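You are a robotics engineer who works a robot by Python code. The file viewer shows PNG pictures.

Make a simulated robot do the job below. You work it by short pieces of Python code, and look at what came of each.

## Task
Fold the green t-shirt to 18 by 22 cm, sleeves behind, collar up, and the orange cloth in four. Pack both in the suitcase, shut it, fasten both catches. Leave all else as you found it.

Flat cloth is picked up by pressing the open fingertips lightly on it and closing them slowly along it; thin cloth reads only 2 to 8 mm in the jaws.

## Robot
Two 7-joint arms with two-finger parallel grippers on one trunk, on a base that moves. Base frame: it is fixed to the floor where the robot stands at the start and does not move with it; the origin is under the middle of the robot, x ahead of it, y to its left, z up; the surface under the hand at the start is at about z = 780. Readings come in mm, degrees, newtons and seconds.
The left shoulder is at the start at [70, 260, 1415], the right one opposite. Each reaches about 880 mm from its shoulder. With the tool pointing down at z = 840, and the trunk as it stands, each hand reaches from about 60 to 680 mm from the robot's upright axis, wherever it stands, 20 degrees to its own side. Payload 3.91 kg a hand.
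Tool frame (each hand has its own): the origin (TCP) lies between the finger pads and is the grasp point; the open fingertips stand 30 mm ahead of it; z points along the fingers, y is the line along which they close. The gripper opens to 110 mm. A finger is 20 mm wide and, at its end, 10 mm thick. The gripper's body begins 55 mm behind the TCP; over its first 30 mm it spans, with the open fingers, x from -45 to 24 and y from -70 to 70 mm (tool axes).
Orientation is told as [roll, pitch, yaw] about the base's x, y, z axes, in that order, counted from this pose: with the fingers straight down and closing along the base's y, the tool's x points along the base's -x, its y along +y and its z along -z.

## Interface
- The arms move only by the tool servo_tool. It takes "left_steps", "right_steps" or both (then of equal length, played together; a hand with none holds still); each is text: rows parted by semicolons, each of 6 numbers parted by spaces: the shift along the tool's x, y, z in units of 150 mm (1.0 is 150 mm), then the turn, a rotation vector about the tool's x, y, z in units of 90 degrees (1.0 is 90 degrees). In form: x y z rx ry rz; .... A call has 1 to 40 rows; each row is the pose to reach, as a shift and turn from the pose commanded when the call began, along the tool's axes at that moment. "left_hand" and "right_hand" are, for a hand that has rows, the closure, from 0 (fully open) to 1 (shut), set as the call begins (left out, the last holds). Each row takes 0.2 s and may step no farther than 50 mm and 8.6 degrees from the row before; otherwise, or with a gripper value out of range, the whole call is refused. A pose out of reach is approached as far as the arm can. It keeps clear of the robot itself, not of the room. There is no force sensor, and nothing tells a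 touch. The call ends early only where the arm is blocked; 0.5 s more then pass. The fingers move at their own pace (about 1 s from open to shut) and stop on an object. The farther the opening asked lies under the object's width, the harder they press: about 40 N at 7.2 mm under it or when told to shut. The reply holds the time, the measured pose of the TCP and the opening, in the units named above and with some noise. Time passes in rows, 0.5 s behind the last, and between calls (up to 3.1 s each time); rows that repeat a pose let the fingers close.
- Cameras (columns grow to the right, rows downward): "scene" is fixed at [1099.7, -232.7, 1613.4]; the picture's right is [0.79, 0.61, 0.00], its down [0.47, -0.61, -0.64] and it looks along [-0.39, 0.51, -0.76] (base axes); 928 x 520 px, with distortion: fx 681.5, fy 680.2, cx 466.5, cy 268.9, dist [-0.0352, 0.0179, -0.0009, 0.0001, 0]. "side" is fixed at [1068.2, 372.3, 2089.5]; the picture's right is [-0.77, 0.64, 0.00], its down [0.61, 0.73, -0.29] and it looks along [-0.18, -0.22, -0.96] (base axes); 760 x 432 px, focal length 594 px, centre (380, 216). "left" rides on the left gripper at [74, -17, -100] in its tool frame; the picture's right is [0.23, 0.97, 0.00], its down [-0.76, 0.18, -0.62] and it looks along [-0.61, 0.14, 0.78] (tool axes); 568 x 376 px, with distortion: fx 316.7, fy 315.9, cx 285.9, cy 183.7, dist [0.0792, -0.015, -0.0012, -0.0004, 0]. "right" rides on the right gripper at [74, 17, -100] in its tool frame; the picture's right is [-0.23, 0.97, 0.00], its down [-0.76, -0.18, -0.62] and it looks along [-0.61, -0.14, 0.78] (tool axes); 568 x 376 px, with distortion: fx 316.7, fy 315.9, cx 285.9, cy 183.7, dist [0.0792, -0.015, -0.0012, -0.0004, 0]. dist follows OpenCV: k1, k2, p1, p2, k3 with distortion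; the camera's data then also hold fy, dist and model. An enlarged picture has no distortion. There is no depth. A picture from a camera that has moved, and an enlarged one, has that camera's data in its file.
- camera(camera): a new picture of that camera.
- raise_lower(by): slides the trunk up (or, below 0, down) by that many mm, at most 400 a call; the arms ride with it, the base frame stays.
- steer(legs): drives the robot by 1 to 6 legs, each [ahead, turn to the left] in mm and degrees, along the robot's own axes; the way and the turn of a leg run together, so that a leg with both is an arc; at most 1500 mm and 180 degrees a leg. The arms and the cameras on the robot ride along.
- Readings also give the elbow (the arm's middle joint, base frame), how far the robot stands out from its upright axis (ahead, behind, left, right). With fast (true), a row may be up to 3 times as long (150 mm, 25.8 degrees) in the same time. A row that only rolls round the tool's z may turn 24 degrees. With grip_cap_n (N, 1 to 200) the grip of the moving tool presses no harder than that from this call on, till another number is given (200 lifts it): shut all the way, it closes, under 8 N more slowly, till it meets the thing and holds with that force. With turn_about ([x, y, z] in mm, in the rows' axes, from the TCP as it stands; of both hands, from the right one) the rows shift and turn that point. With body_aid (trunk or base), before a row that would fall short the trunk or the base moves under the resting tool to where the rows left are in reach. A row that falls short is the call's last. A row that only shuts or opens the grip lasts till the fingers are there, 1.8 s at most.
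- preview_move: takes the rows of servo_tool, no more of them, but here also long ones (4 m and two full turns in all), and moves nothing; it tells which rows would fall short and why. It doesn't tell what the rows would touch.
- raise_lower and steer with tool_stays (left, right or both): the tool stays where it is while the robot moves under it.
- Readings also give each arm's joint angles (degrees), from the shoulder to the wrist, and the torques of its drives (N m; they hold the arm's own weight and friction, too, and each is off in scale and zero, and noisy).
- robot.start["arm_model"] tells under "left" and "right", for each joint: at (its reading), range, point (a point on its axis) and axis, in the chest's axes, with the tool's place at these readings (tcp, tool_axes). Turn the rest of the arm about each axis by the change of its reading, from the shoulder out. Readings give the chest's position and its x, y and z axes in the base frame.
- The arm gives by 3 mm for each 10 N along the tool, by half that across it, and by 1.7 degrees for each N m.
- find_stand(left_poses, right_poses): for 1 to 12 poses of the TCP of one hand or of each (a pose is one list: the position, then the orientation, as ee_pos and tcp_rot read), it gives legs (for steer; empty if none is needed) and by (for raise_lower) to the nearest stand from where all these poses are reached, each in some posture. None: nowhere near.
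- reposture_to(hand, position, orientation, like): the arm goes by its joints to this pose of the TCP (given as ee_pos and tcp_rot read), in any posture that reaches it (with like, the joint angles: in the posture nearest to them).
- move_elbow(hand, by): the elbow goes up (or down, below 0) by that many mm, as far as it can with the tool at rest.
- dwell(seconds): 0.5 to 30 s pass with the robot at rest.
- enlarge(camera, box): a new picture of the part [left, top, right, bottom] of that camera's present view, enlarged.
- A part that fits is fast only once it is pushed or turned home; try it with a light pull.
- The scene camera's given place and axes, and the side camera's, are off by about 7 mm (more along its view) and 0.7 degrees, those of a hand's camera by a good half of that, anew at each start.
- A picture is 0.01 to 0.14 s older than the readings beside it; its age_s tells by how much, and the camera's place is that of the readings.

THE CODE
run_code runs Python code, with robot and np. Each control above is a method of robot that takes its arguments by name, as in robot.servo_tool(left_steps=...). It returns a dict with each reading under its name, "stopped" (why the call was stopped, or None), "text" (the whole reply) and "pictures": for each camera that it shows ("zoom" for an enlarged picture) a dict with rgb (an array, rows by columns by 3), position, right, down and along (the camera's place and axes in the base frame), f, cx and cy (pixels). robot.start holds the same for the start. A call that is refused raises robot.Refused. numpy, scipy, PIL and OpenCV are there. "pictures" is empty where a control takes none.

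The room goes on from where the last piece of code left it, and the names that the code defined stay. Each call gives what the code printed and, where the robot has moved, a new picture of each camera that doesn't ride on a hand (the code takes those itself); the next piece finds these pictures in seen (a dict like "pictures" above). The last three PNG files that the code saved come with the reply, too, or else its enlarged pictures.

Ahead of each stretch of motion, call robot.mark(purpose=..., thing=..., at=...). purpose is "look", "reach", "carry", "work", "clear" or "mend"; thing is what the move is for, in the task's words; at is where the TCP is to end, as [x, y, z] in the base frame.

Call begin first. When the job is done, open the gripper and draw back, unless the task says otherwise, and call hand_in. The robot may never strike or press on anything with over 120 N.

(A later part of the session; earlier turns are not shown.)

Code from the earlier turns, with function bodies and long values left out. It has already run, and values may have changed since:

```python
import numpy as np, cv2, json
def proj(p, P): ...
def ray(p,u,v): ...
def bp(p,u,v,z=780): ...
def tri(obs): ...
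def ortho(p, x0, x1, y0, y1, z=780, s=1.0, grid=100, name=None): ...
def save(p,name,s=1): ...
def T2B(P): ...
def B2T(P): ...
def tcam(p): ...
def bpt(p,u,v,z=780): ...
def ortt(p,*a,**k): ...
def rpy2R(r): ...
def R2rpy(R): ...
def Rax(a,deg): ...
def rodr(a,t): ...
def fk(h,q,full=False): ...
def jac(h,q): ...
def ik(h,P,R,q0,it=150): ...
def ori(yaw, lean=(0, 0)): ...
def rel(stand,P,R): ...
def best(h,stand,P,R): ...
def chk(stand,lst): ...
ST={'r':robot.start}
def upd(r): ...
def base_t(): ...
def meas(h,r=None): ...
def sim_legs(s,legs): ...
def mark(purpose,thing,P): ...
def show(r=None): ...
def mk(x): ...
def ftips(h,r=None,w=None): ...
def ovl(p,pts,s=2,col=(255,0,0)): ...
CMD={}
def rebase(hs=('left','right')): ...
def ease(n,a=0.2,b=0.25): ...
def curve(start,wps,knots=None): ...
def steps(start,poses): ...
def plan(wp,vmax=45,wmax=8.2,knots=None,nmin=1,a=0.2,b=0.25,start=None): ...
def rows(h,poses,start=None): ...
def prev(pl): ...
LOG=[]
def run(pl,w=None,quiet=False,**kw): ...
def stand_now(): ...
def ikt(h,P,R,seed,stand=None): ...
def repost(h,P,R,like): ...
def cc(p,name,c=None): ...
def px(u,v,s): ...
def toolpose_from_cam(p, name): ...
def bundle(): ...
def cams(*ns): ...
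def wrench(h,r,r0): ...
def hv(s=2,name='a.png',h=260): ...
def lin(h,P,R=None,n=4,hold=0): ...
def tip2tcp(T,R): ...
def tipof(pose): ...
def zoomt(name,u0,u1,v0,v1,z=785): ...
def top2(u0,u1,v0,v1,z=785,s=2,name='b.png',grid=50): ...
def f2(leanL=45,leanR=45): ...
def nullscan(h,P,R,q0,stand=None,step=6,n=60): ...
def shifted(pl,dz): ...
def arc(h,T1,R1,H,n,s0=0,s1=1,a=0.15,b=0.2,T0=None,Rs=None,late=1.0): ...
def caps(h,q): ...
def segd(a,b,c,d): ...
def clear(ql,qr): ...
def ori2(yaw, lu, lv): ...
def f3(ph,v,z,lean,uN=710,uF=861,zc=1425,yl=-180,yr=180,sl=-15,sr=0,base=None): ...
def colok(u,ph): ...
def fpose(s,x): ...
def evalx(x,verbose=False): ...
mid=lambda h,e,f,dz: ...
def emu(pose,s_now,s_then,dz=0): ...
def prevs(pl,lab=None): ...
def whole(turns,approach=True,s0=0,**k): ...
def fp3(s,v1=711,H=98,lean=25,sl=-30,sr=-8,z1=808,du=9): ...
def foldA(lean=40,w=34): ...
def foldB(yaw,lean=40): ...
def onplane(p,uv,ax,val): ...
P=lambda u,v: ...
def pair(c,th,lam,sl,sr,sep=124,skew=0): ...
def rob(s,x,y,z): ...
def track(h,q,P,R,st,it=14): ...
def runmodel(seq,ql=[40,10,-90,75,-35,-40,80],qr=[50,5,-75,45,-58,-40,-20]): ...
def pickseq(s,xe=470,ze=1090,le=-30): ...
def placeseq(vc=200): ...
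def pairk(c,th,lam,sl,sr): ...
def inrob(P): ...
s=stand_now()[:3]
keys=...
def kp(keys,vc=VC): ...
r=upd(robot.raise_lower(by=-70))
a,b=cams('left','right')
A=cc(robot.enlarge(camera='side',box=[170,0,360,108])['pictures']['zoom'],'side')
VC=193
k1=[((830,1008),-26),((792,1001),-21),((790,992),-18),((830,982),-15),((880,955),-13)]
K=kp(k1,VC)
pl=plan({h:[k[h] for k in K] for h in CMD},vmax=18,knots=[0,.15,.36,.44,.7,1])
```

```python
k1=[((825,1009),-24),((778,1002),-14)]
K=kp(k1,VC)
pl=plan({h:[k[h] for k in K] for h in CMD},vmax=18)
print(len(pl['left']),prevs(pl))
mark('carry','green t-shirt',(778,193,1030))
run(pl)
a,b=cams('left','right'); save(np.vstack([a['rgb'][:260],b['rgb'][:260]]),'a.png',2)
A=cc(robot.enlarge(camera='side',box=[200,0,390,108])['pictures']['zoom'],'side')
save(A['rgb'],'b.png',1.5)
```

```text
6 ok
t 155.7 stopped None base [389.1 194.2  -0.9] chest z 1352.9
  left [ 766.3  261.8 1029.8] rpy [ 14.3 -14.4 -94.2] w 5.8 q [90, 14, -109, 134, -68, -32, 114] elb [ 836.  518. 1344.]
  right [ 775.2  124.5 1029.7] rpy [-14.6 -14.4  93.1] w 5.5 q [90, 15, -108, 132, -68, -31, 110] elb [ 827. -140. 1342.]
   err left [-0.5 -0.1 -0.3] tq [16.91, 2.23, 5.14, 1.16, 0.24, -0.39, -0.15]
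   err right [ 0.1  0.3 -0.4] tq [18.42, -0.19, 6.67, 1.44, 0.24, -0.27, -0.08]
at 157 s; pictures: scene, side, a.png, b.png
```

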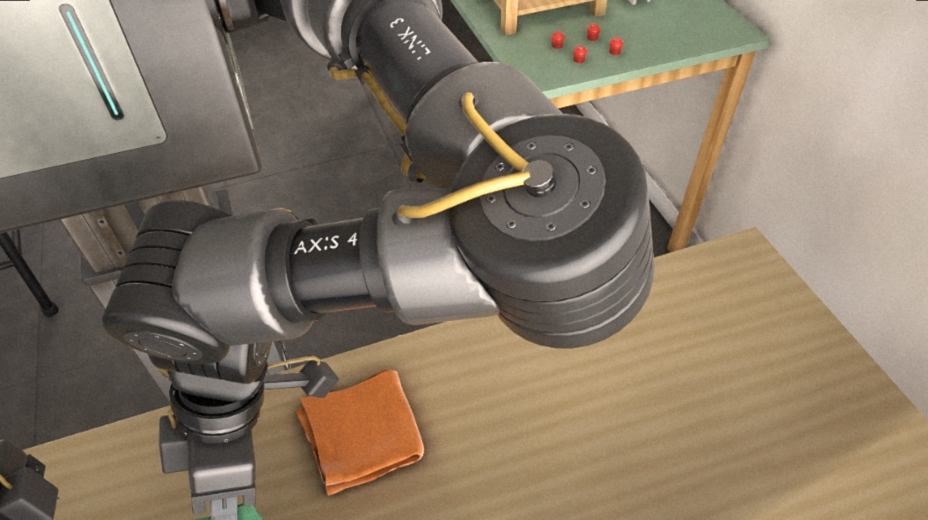

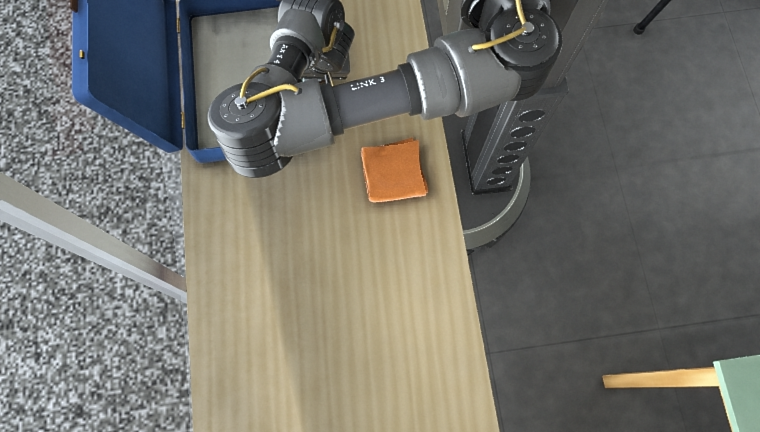

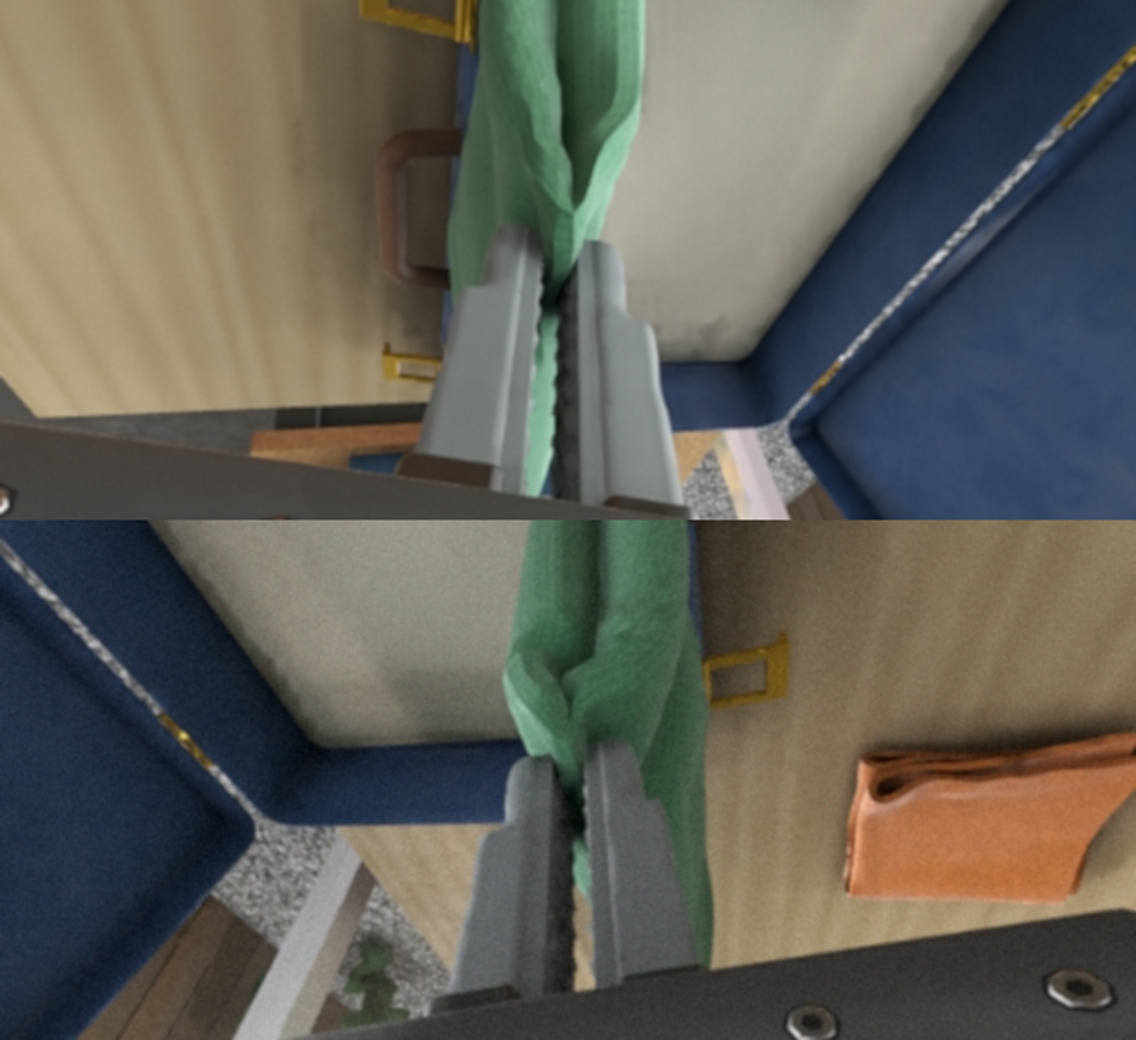

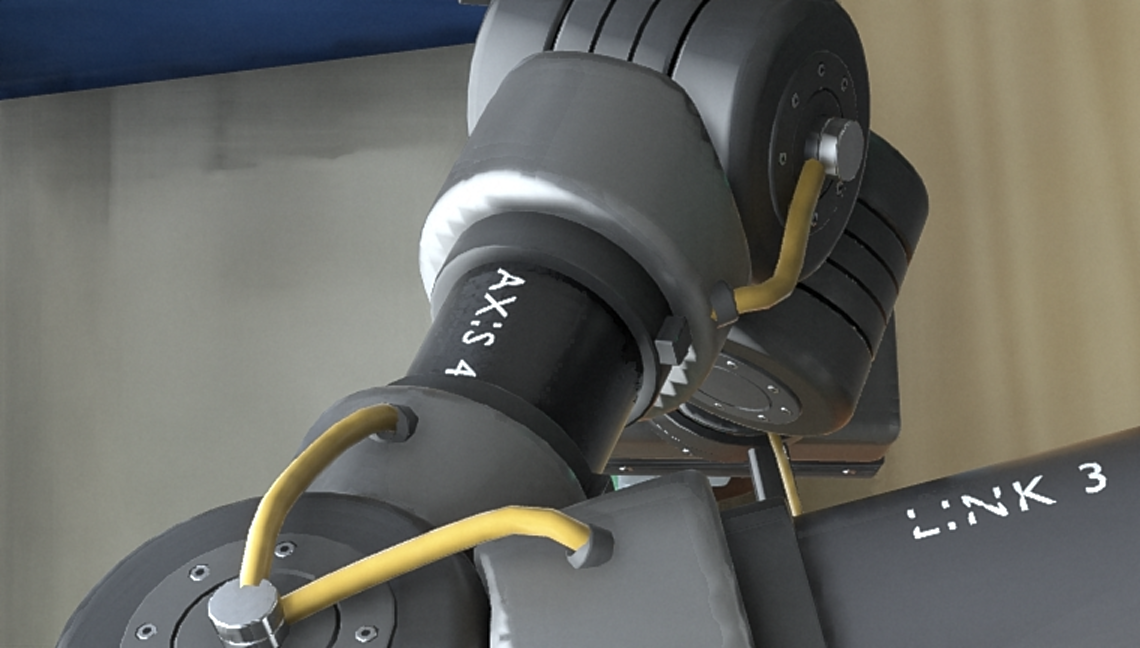

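```python
print(bpt(a,*px(645,100,2),790).round(),bpt(b,*px(525,540-520,2),790).round())
k1=[((781,989),-13),((825,982),-12),((880,955),-11),((930,907),-10)]
K=kp(k1,VC)
pl=plan({h:[k[h] for k in K] for h in CMD},vmax=22,knots=[0,.12,.36,.66,1])
print(len(pl['left']),prevs(pl))
mark('carry','green t-shirt',(1015,193,840))
run(pl)
a,b=cams('left','right'); save(np.vstack([a['rgb'][:260],b['rgb'][:260]]),'a.png',2)
A=cc(robot.enlarge(camera='side',box=[170,0,360,108])['pictures']['zoom'],'side')
save(A['rgb'],'b.png',1.5)
```

```text
[878. 171. 790.] [858. 176. 790.]
13 ok
t 159.6 stopped None base [389.1 194.2  -0.9] chest z 1354.5
  left [920.4 262.9 934.5] rpy [ 10.2 -15.  -93.2] w 5.8 q [79, 19, -108, 92, -51, -16, 68] elb [ 822.  545. 1275.]
  right [929.4 124.6 934.9] rpy [-10.4 -15.   92.3] w 5.5 q [79, 17, -108, 89, -51, -14, 66] elb [ 816. -153. 1275.]
   err left [-0.5  1.  -1. ] tq [21.18, 1.74, 6.87, 1.74, 0.57, -0.22, -0.09]
   err right [ 0.3  0.4 -0.6] tq [21.78, -0.01, 7.77, 1.54, 0.57, -0.15, -0.1]
at 160 s; pictures: scene, side, a.png, b.png
```

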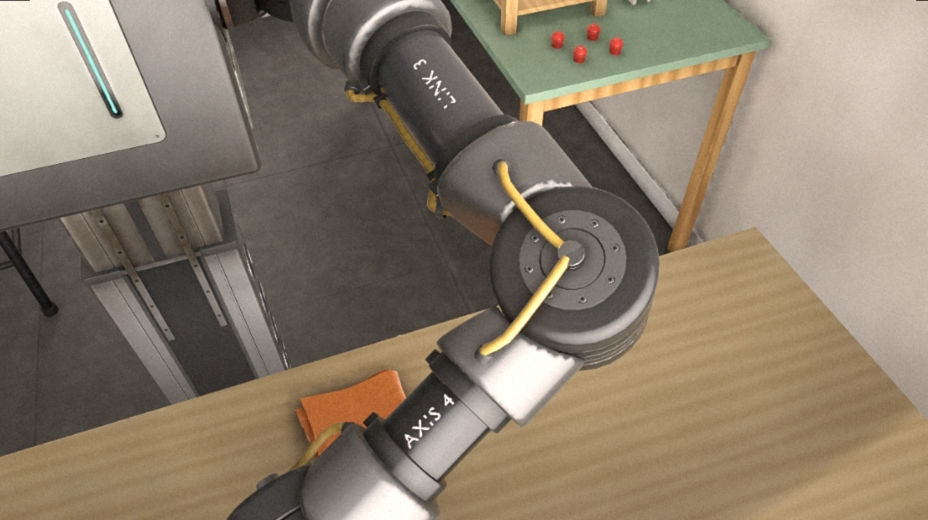

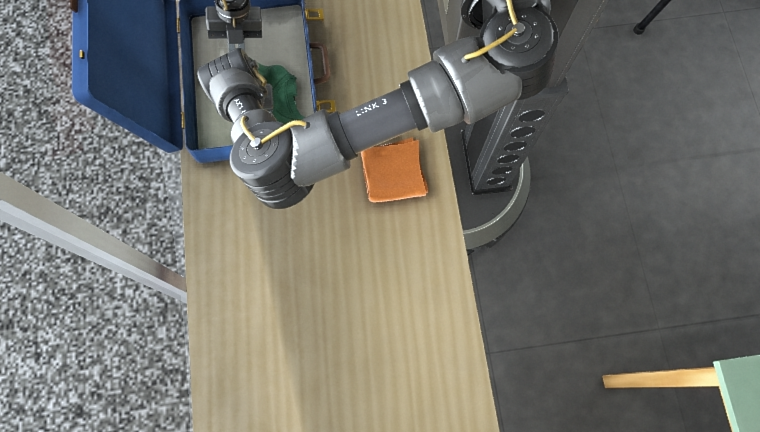

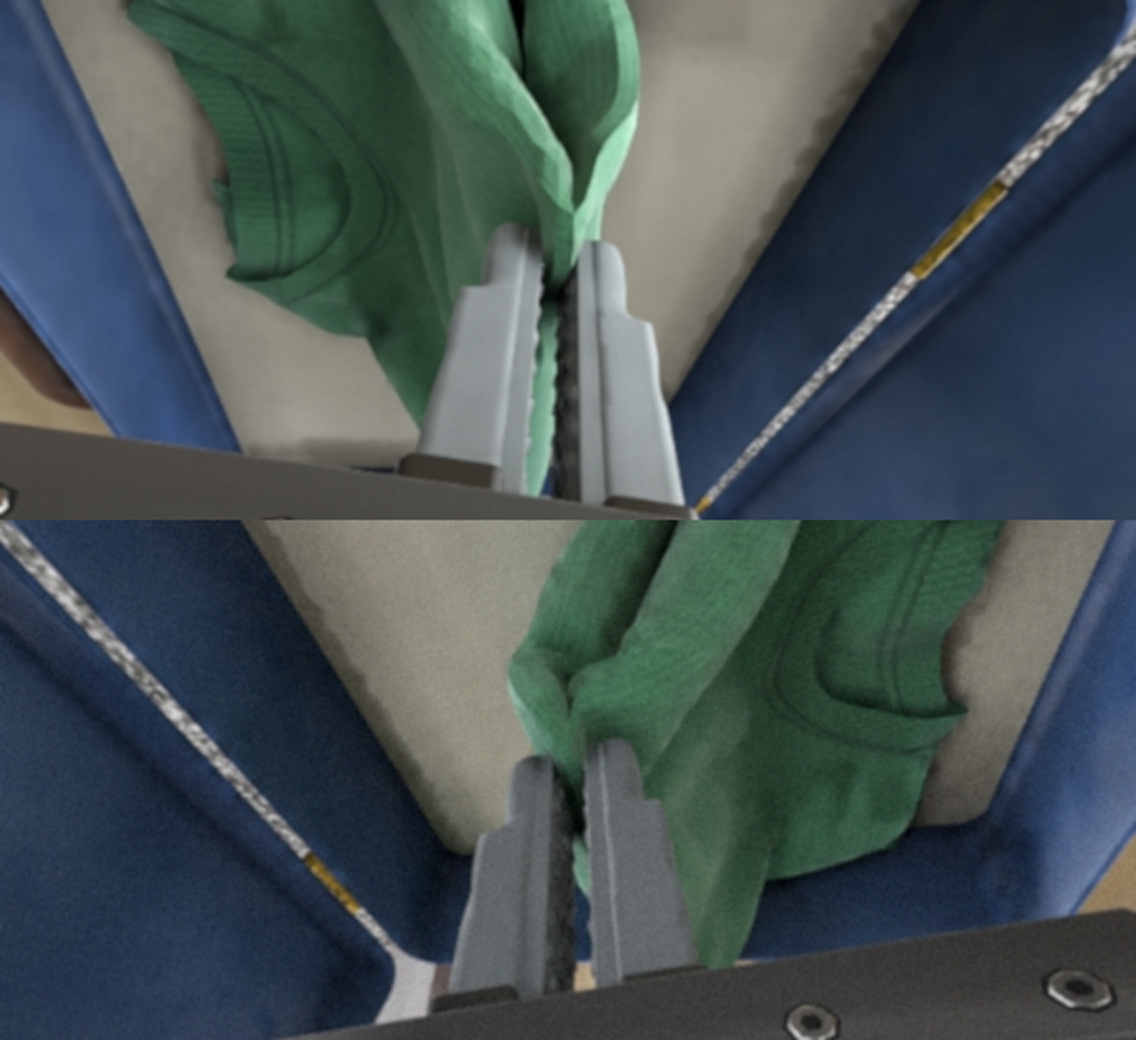

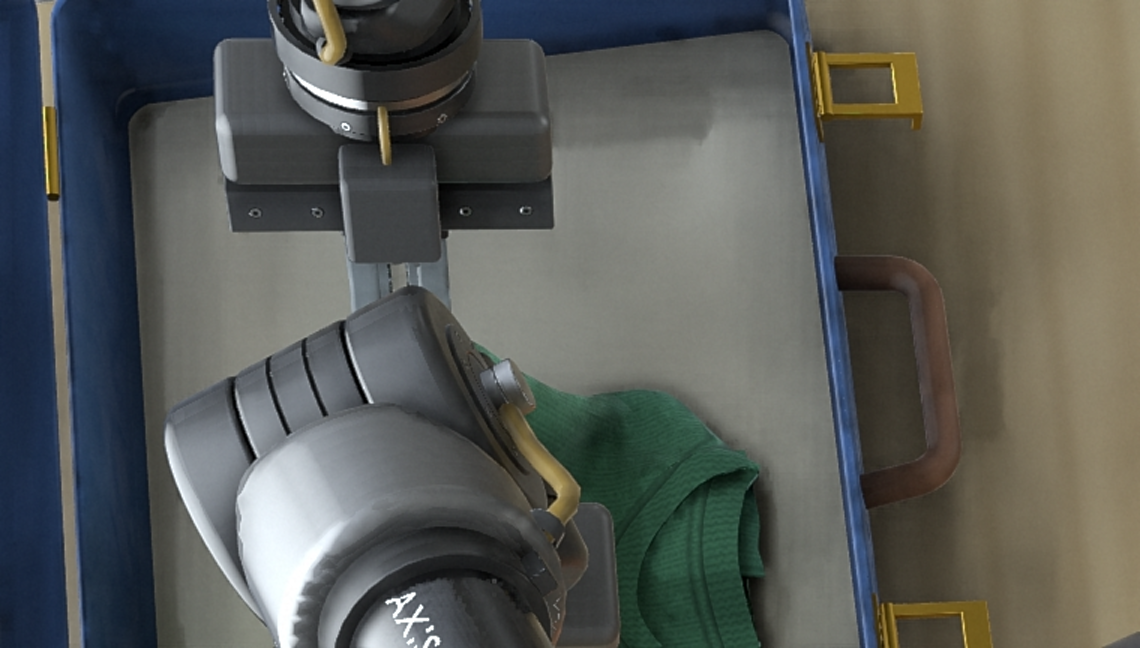

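```python
print([bpt(A,*px(*uv,1.5),800).round().tolist() for uv in [(760,468),(763,575),(660,392),(585,395)]])
print([bpt(b,*px(uv[0],uv[1]-520,2),800).round().tolist() for uv in [(968,710),(905,835),(770,878)]], [bpt(a,*px(*uv,2),800).round().tolist() for uv in [(130,15),(228,272),(360,337)]])
k1=[((975,858),-10),((1005,828),-10),((1018,816),-11)]
K=kp(k1,VC)
pl=plan({h:[k[h] for k in K] for h in CMD},vmax=22)
print(len(pl['left']),prevs(pl))
run(pl)
a,b=cams('left','right'); save(np.vstack([a['rgb'][:260],b['rgb'][:260]]),'a.png',2)
A=cc(robot.enlarge(camera='side',box=[160,20,350,170])['pictures']['zoom'],'side')
save(A['rgb'],'b.png',2)
```

```text
[[820.0, 124.0, 800.0], [823.0, 173.0, 800.0], [858.0, 84.0, 800.0], [889.0, 82.0, 800.0]]
[[814.0, 218.0, 800.0], [823.0, 291.0, 800.0], [882.0, 321.0, 800.0]] [[814.0, 238.0, 800.0], [817.0, 131.0, 800.0], [868.0, 89.0, 800.0]]
7 ok
t 161.9 stopped None base [389.1 194.2  -0.9] chest z 1354.4
  left [1007.4  262.6  844.3] rpy [ 11.5 -14.7 -93.5] w 5.8 q [71, 8, -113, 56, -40, -1, 49] elb [ 816.  473. 1219.]
  right [1017.   123.9  844.8] rpy [-11.4 -14.6  92.4] w 5.5 q [70, 5, -112, 50, -42, 1, 47] elb [ 809.  -71. 1216.]
   err left [-0.9  0.7 -0.1] tq [22.42, 1.44, 4.12, 0.76, 0.52, -0.17, -0.07]
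   err right [ 0.3 -0.3  0.4] tq [22.96, -1.49, 4.52, -0.05, 0.66, -0.04, -0.01]
at 162 s; pictures: scene, side, a.png, b.png
```

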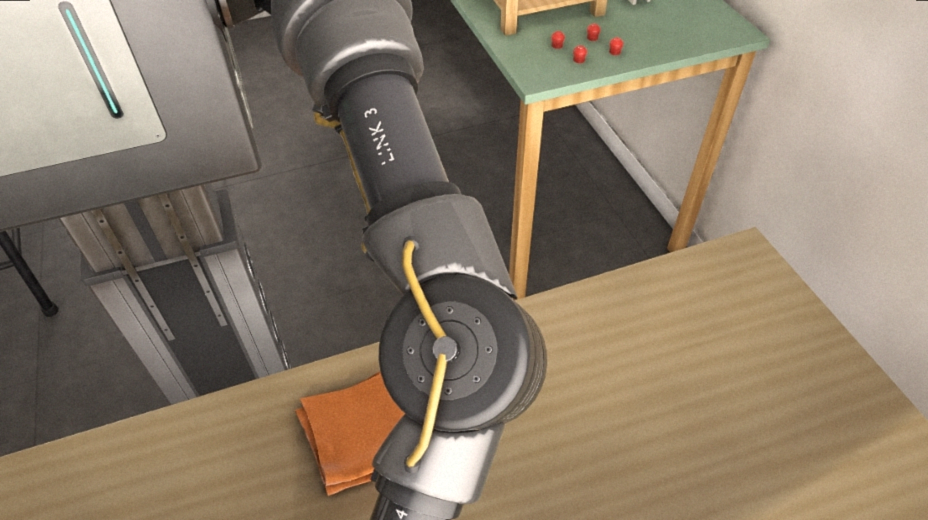

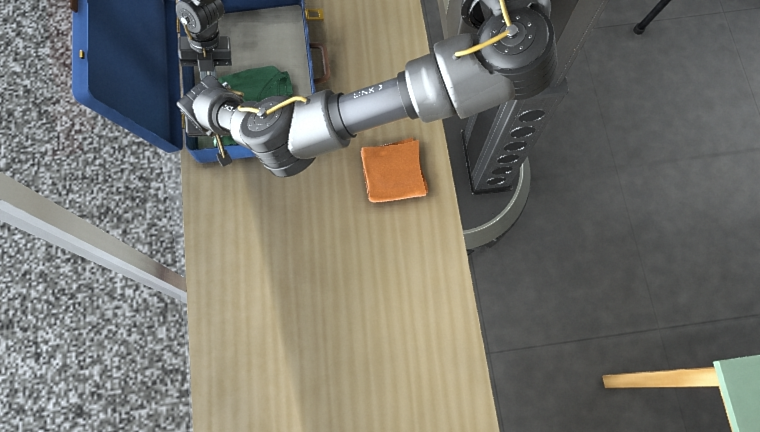

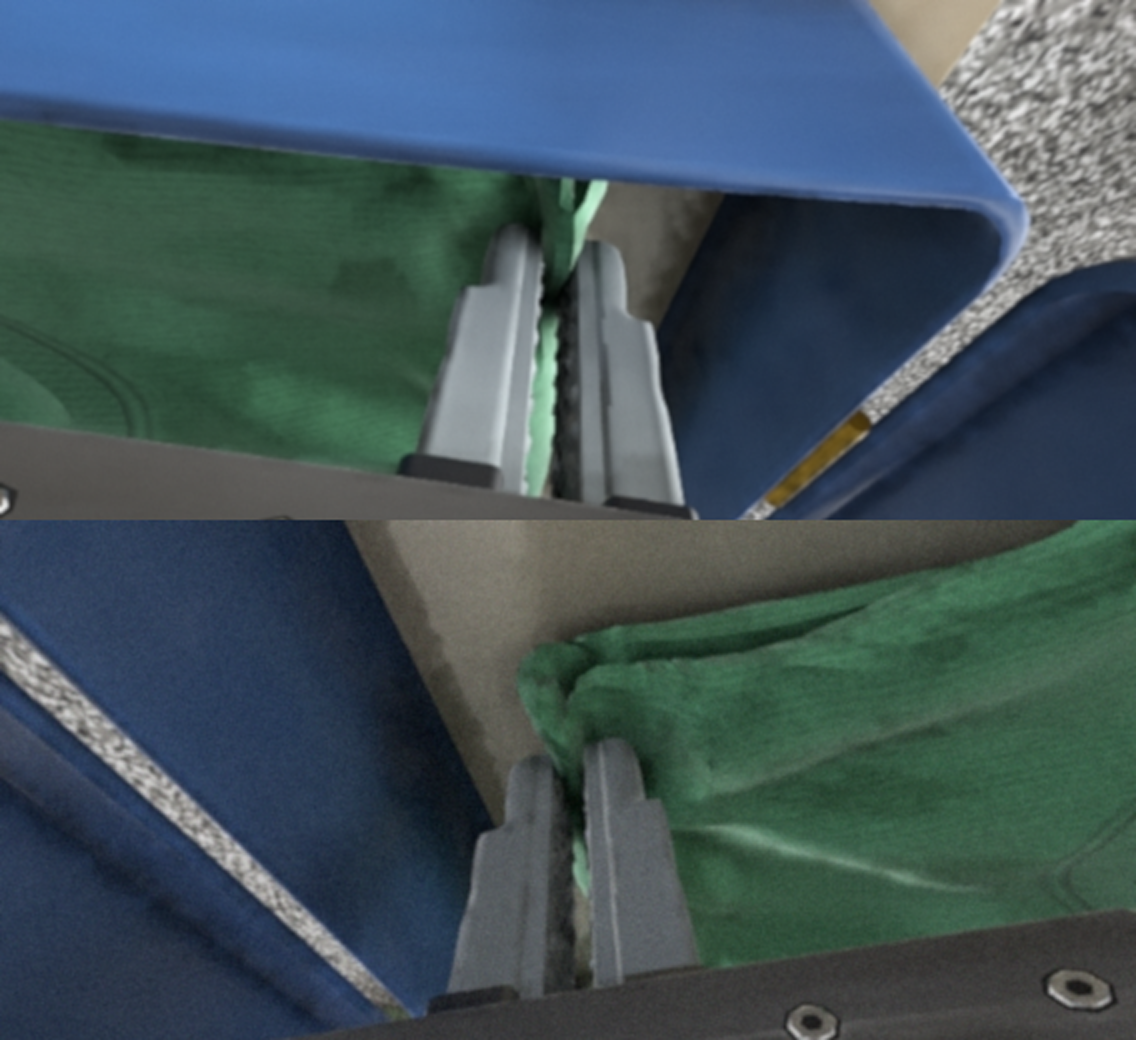

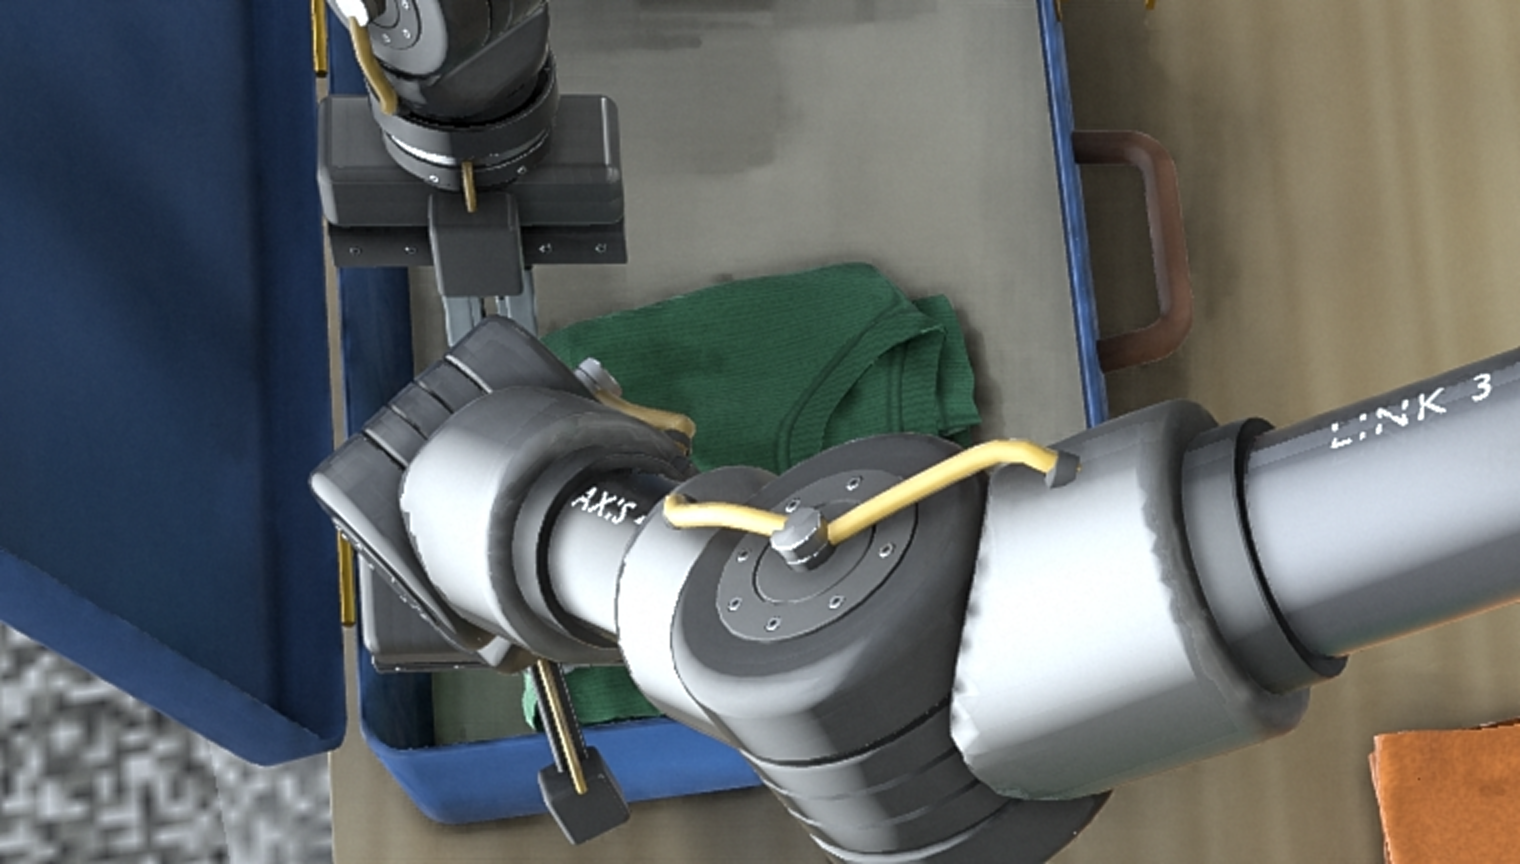

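```python
save(ortt(A,760,1110,50,340,z=795,s=3,grid=25),'b.png')
print([bpt(A,*px(*uv,2),z).round().tolist() for uv,z in [((947,295),790),((979,425),790),((940,325),803),((945,430),800),((868,264),803),((560,328),803),((527,730),815)]])
```

```text
[[842.0, 97.0, 790.0], [834.0, 160.0, 790.0], [845.0, 118.0, 803.0], [847.0, 166.0, 800.0], [873.0, 86.0, 803.0], [1005.0, 100.0, 803.0], [1024.0, 288.0, 815.0]]
at 162 s; pictures: b.png
```

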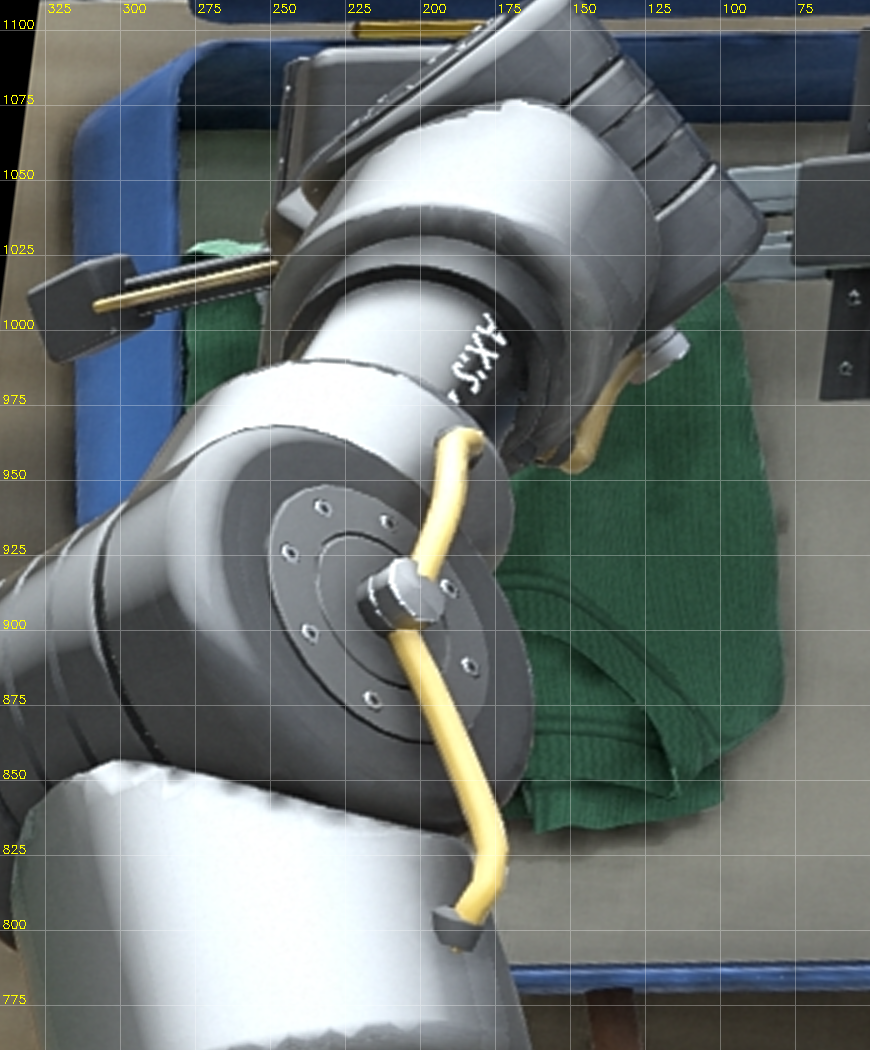

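```python
K=kp([((1019,816),-11),((1022,817),-11),((1026,822),-12),((1030,836),-13),((1030,856),-14),((1026,872),-14)],VC)
pl={h:[k[h] for k in K] for h in CMD}
print(prevs(pl))
mark('clear','green t-shirt',(1020,193,900))
run(pl,w=30)
a,b=cams('left','right'); save(np.vstack([a['rgb'][:260],b['rgb'][:260]]),'a.png',2)
```

```text
ok
t 163.6 stopped None base [389.1 194.2  -0.9] chest z 1353.6
  left [1014.3  262.9  899.4] rpy [ 14.4 -14.4 -94.2] w 29.8 q [77, 11, -111, 66, -43, -6, 54] elb [ 826.  497. 1257.]
  right [1023.   123.5  899.8] rpy [-14.5 -14.4  93.1] w 30.4 q [77, 9, -111, 62, -43, -4, 53] elb [ 821. -100. 1256.]
   err left [-0.6  1.1 -0.7] tq [22.02, 1.08, 5.77, 0.75, 0.82, -0.13, -0.19]
   err right [-0.1 -0.8 -0.3] tq [23.86, -1.29, 6.58, 0.01, 0.76, -0.13, -0.11]
at 164 s; pictures: scene, side, a.png
```

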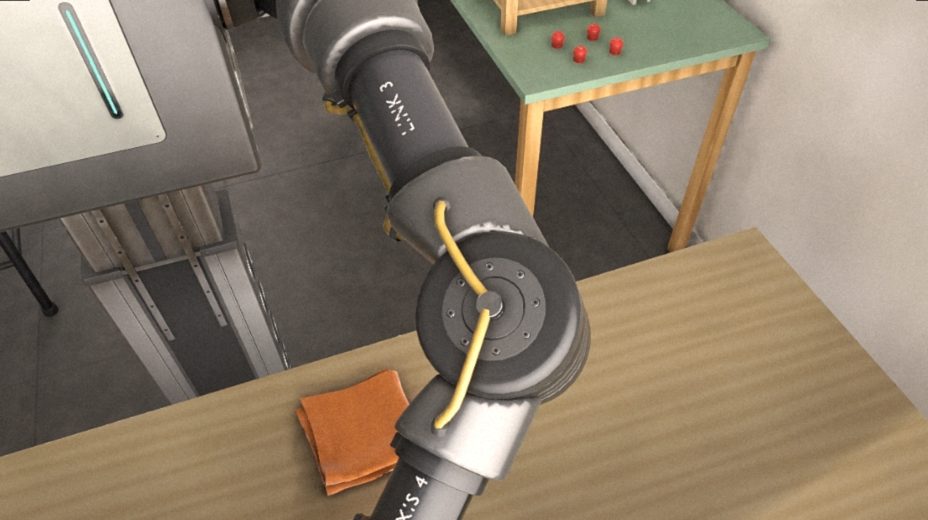

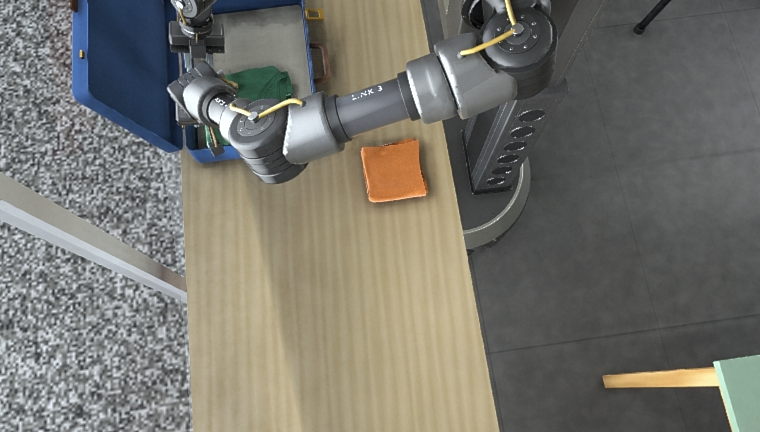

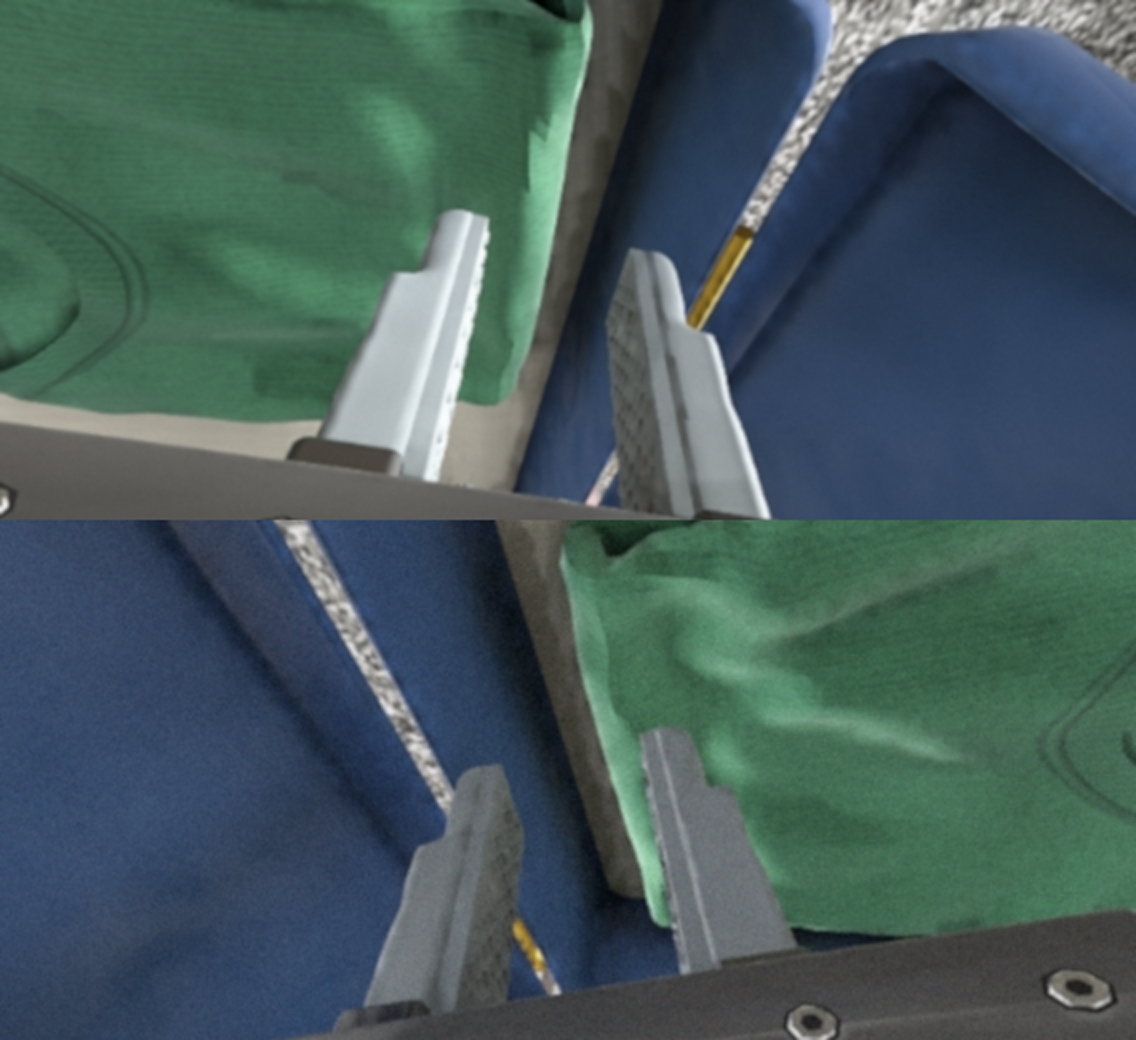

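```python
A=cc(robot.enlarge(camera='side',box=[160,20,350,170])['pictures']['zoom'],'side')
save(A['rgb'],'b.png',2)
print('right corner', tri([(a,*px(510,400,2)),(b,*px(562,555-520,2))]) if True else '')
```

```text
right corner (array([ 938.92168205, -459.11666429,  812.57672256]), array([0.4, 0.4]))
at 164 s; pictures: b.png
```

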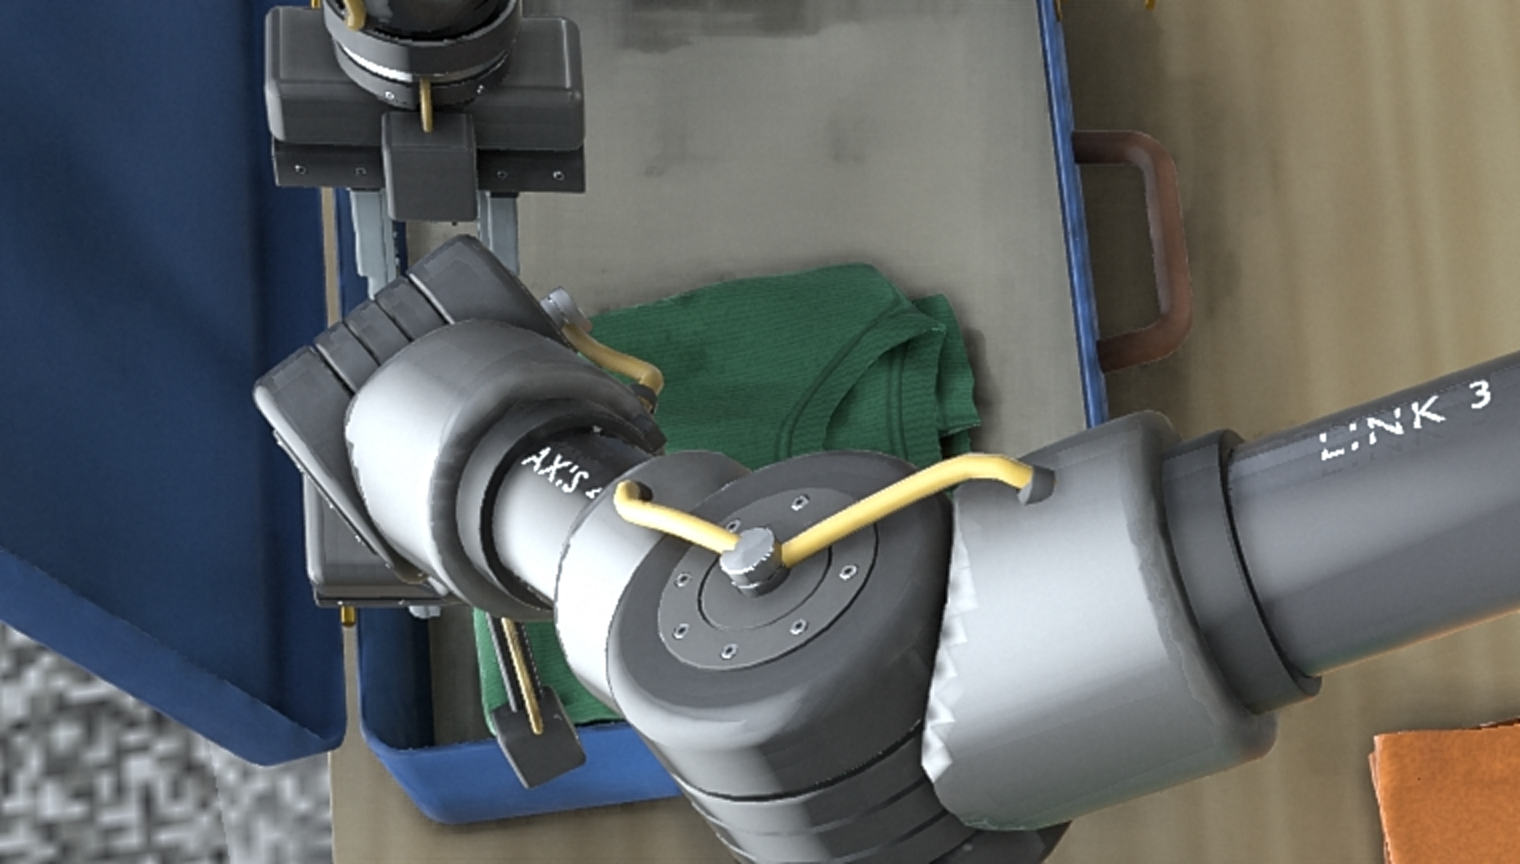

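```python
A,B=top2(510,720,280,500,z=790,s=3,grid=25)
s=stand_now(); r=ST['r']
```

```text
at 164 s; pictures: b.png
```

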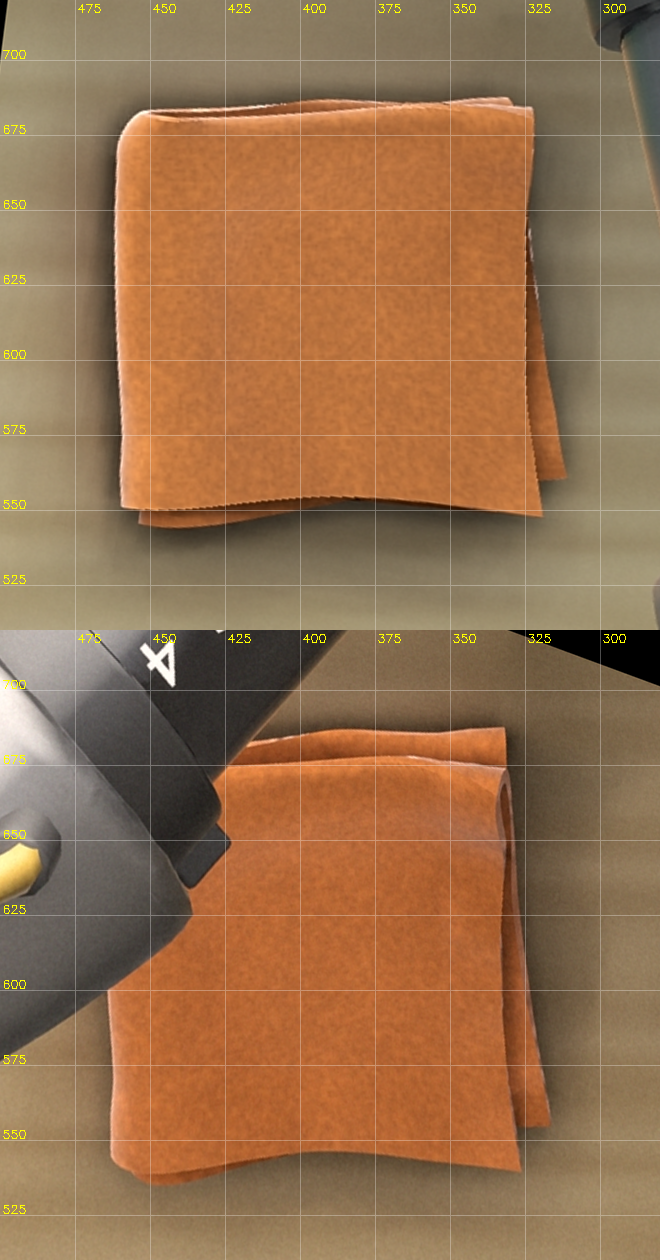

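```python
for r_ in LOG[-12:]:
    P,R=meas('left',r_); T=tipof((P,R))
    print(r_['clock'],T.round(1),R2rpy(R).round(1),r_['left_width'],r_['right_width'], (R[:,2]).round(2))
import sys
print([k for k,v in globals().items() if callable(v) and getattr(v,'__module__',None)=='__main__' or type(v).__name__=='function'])
```

```text
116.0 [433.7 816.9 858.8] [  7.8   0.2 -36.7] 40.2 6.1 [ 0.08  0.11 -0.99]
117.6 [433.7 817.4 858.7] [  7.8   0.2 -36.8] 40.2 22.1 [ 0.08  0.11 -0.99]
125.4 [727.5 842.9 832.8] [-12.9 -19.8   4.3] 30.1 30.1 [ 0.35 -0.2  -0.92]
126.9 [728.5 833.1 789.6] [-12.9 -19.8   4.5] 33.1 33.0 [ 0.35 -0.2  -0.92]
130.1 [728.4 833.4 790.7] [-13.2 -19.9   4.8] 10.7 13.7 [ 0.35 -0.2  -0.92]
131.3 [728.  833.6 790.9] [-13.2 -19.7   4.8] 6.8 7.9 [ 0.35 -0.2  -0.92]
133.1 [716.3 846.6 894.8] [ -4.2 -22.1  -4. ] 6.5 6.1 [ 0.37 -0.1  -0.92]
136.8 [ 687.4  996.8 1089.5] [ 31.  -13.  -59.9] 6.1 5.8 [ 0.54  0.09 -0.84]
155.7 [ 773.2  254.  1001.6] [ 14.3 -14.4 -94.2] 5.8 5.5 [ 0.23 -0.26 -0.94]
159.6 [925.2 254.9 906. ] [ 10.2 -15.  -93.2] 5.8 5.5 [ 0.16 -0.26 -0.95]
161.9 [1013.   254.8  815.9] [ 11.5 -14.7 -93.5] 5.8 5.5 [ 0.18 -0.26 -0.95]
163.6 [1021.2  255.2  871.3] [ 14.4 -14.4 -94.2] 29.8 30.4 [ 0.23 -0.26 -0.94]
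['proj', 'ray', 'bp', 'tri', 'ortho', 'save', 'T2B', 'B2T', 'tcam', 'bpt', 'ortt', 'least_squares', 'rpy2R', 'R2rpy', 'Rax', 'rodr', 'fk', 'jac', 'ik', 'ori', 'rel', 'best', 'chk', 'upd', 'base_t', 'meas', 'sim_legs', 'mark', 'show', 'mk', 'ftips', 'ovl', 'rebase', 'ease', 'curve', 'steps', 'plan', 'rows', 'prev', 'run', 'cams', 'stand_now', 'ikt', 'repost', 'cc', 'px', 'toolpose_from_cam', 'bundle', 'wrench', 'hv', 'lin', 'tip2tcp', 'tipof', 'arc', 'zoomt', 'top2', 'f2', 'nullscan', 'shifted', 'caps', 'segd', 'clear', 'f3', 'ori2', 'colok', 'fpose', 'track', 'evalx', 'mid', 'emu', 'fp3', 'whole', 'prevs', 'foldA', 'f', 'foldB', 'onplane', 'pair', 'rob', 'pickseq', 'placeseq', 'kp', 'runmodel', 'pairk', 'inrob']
at 164 s; pictures: none, as the robot has not moved
```

```python
s=stand_now(); r=ST['r']
RP=ori2(0,0,15)
def fingers(T,R,w):
    return [ (np.array(T)+R[:,1]*sg*w/2).round(1) for sg in (1,-1)]
TP=np.array([615,448.5,785.6]); print(fingers(TP,RP,38))
hov=tip2tcp(TP+[0,6,40],RP)
Lk=[tip2tcp((960,290,935),ori2(-78,-12,14)),tip2tcp((760,400,925),ori2(-35,-5,15)),hov]
Rk=[tip2tcp((985,100,935),ori2(90,-14,-14)),tip2tcp((900,0,985),ori2(90,-14,-10)),tip2tcp((830,-60,1000),ori2(90,-12,-8))]
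pl=plan({'left':Lk,'right':Rk},knots=[0,.2,.62,1])
print(len(pl['left']),prevs(pl))
runmodel([(i,{h:pl[h][i] for h in pl},s) for i in range(0,len(pl['left']),2)]+[('p',{'left':tip2tcp(TP,RP),'right':Rk[-1]},s)],r['left_joint angles'],r['right_joint angles'])
```

```text
[array([615. , 466.9, 780.7]), array([615. , 430.1, 790.5])]
16 ok
0 [  76.   15. -105.   71.  -48.  -10.   55.] 25 [  75.   11. -105.   65.  -48.   -8.   51.] 21 (88, 'body', 'body')
2 [  81.   20. -105.   86.  -53.  -13.   72.] 25 [  79.   17. -104.   79.  -52.  -12.   59.] 25 (116, 'body', 'body')
4 [  83.   27. -108.  101.  -54.  -16.   93.] 25 [  85.   22. -107.   93.  -54.  -14.   68.] 25 (170, 'body', 'body')
6 [  82.   36. -111.  116.  -54.  -21.  112.] 25 [  89.   28. -111.  104.  -54.  -16.   72.] 25 (249, 'body', 'body')
8 [  79.   45. -112.  128.  -53.  -26.  127.] 16 [  92.   33. -113.  112.  -55.  -17.   75.] 25 (324, 'body', 'body')
10 [  73.   51. -113.  134.  -52.  -32.  138.] 10 [  95.   38. -115.  119.  -56.  -18.   76.] 25 (382, 'body', 'body')
12 [  59.   57. -110.  134.  -47.  -38.  139.] 10 [  96.   42. -117.  125.  -58.  -19.   78.] 19 (416, 'up', 'up')
14 [  48.   60. -105.  130.  -40.  -40.  136.] 14 [  97.   44. -118.  128.  -58.  -20.   78.] 16 (416, 'up', 'up')
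p [  38.   57. -101.  122.  -34.  -39.  128.] 22 [  97.   44. -118.  128.  -58.  -20.   78.] 16 (416, 'up', 'up')
at 164 s; pictures: scene, side
```

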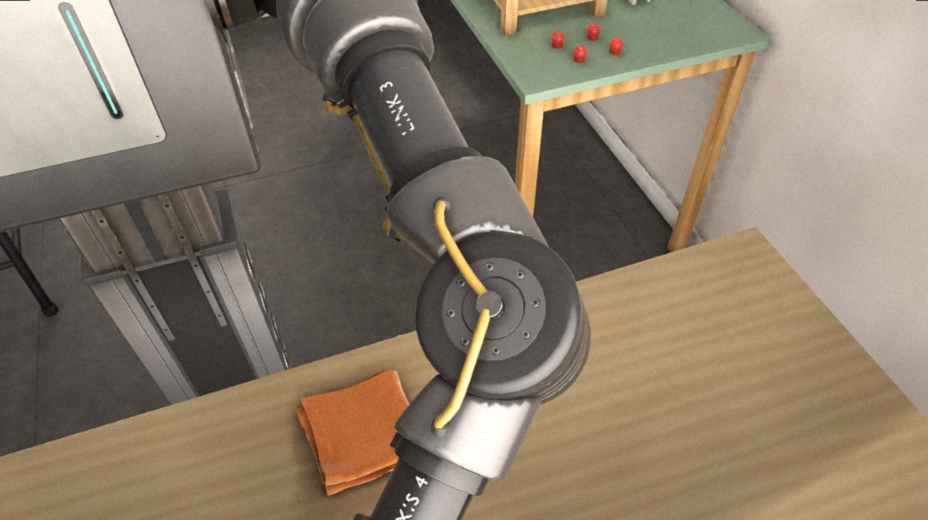

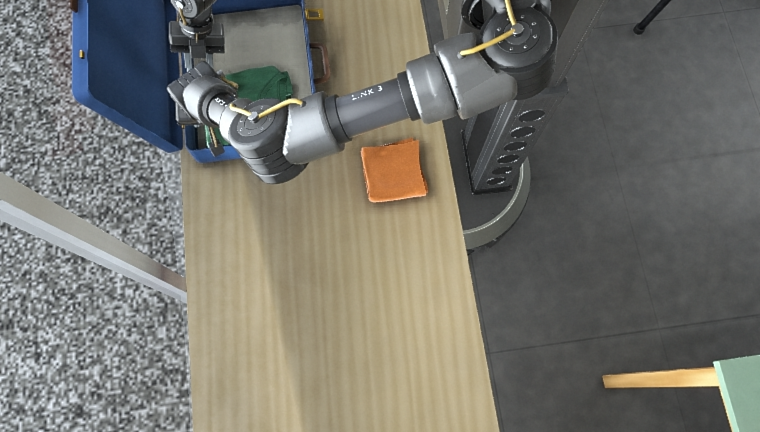

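```python
a,=cams('left'); P,R=meas('left'); q=tcam(a)
def rayat(P1,rpy,uv):
    R1=rpy2R(rpy); M=R1@R.T
    return np.array(P1)+M@(q['position']-P), M@ray(q,*uv)
o=[rayat((767.3,263,1114.3),(30.9,-13.2,-98.3),px(143,407,2)),rayat((766.3,261.8,1029.8),(14.3,-14.4,-94.2),px(253,433,2))]
for p_,d in o: print([(p_+d*(z-p_[2])/d[2]).round().tolist() for z in (780,700,600,500,400,200,0)])
```

```text
[[618.0, -199.0, 780.0], [597.0, -313.0, 700.0], [571.0, -456.0, 600.0], [545.0, -599.0, 500.0], [519.0, -741.0, 400.0], [467.0, -1027.0, 200.0], [414.0, -1312.0, 0.0]]
[[619.0, -194.0, 780.0], [590.0, -332.0, 700.0], [553.0, -505.0, 600.0], [516.0, -678.0, 500.0], [479.0, -851.0, 400.0], [404.0, -1196.0, 200.0], [330.0, -1542.0, 0.0]]
at 164 s; pictures: none, as the robot has not moved
```

```python
s=stand_now(); r=ST['r']
Rw=rob(s,470,-205,955)
Rk=[tip2tcp((1000,115,915),ori2(90,-14,-14)),tip2tcp((925,45,948),ori2(90,-13,-10)),tip2tcp(Rw,ori2(90,-12,-6))]
pl=plan({'left':Lk,'right':Rk},knots=[0,.2,.62,1])
print(len(pl['left']),prevs(pl))
mark('reach','orange cloth',tip2tcp(TP,RP)[0])
run(pl,w={'left':38})
a,b=cams('left','right'); save(np.vstack([a['rgb'][:260],b['rgb'][:260]]),'a.png',2)
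A=cc(robot.enlarge(camera='side',box=[160,20,350,170])['pictures']['zoom'],'side')
save(ortt(A,760,1110,50,340,z=800,s=3,grid=25),'b.png')
```

```text
16 ok
t 167.3 stopped None base [389.1 194.2  -0.9] chest z 1353.8
  left [614.1 462.6 854.6] rpy [-14.8   0.   -0.1] w 37.9 q [48, 59, -108, 129, -38, -40, 136] elb [ 620.  764. 1199.]
  right [850.  -21.6 983.7] rpy [-12.2  -6.   90. ] w 30.4 q [87, 36, -112, 119, -62, -24, 78] elb [ 775. -268. 1326.]
   err left [-0.9  0.3  0. ] tq [7.92, 9.5, 2.74, 5.66, 0.3, 0.1, -0.06]
   err right [ 0.4 -0.3 -0.5] tq [19.28, 0.03, 7.0, 1.4, 0.23, -0.17, 0.0]
at 167 s; pictures: scene, side, a.png, b.png
```

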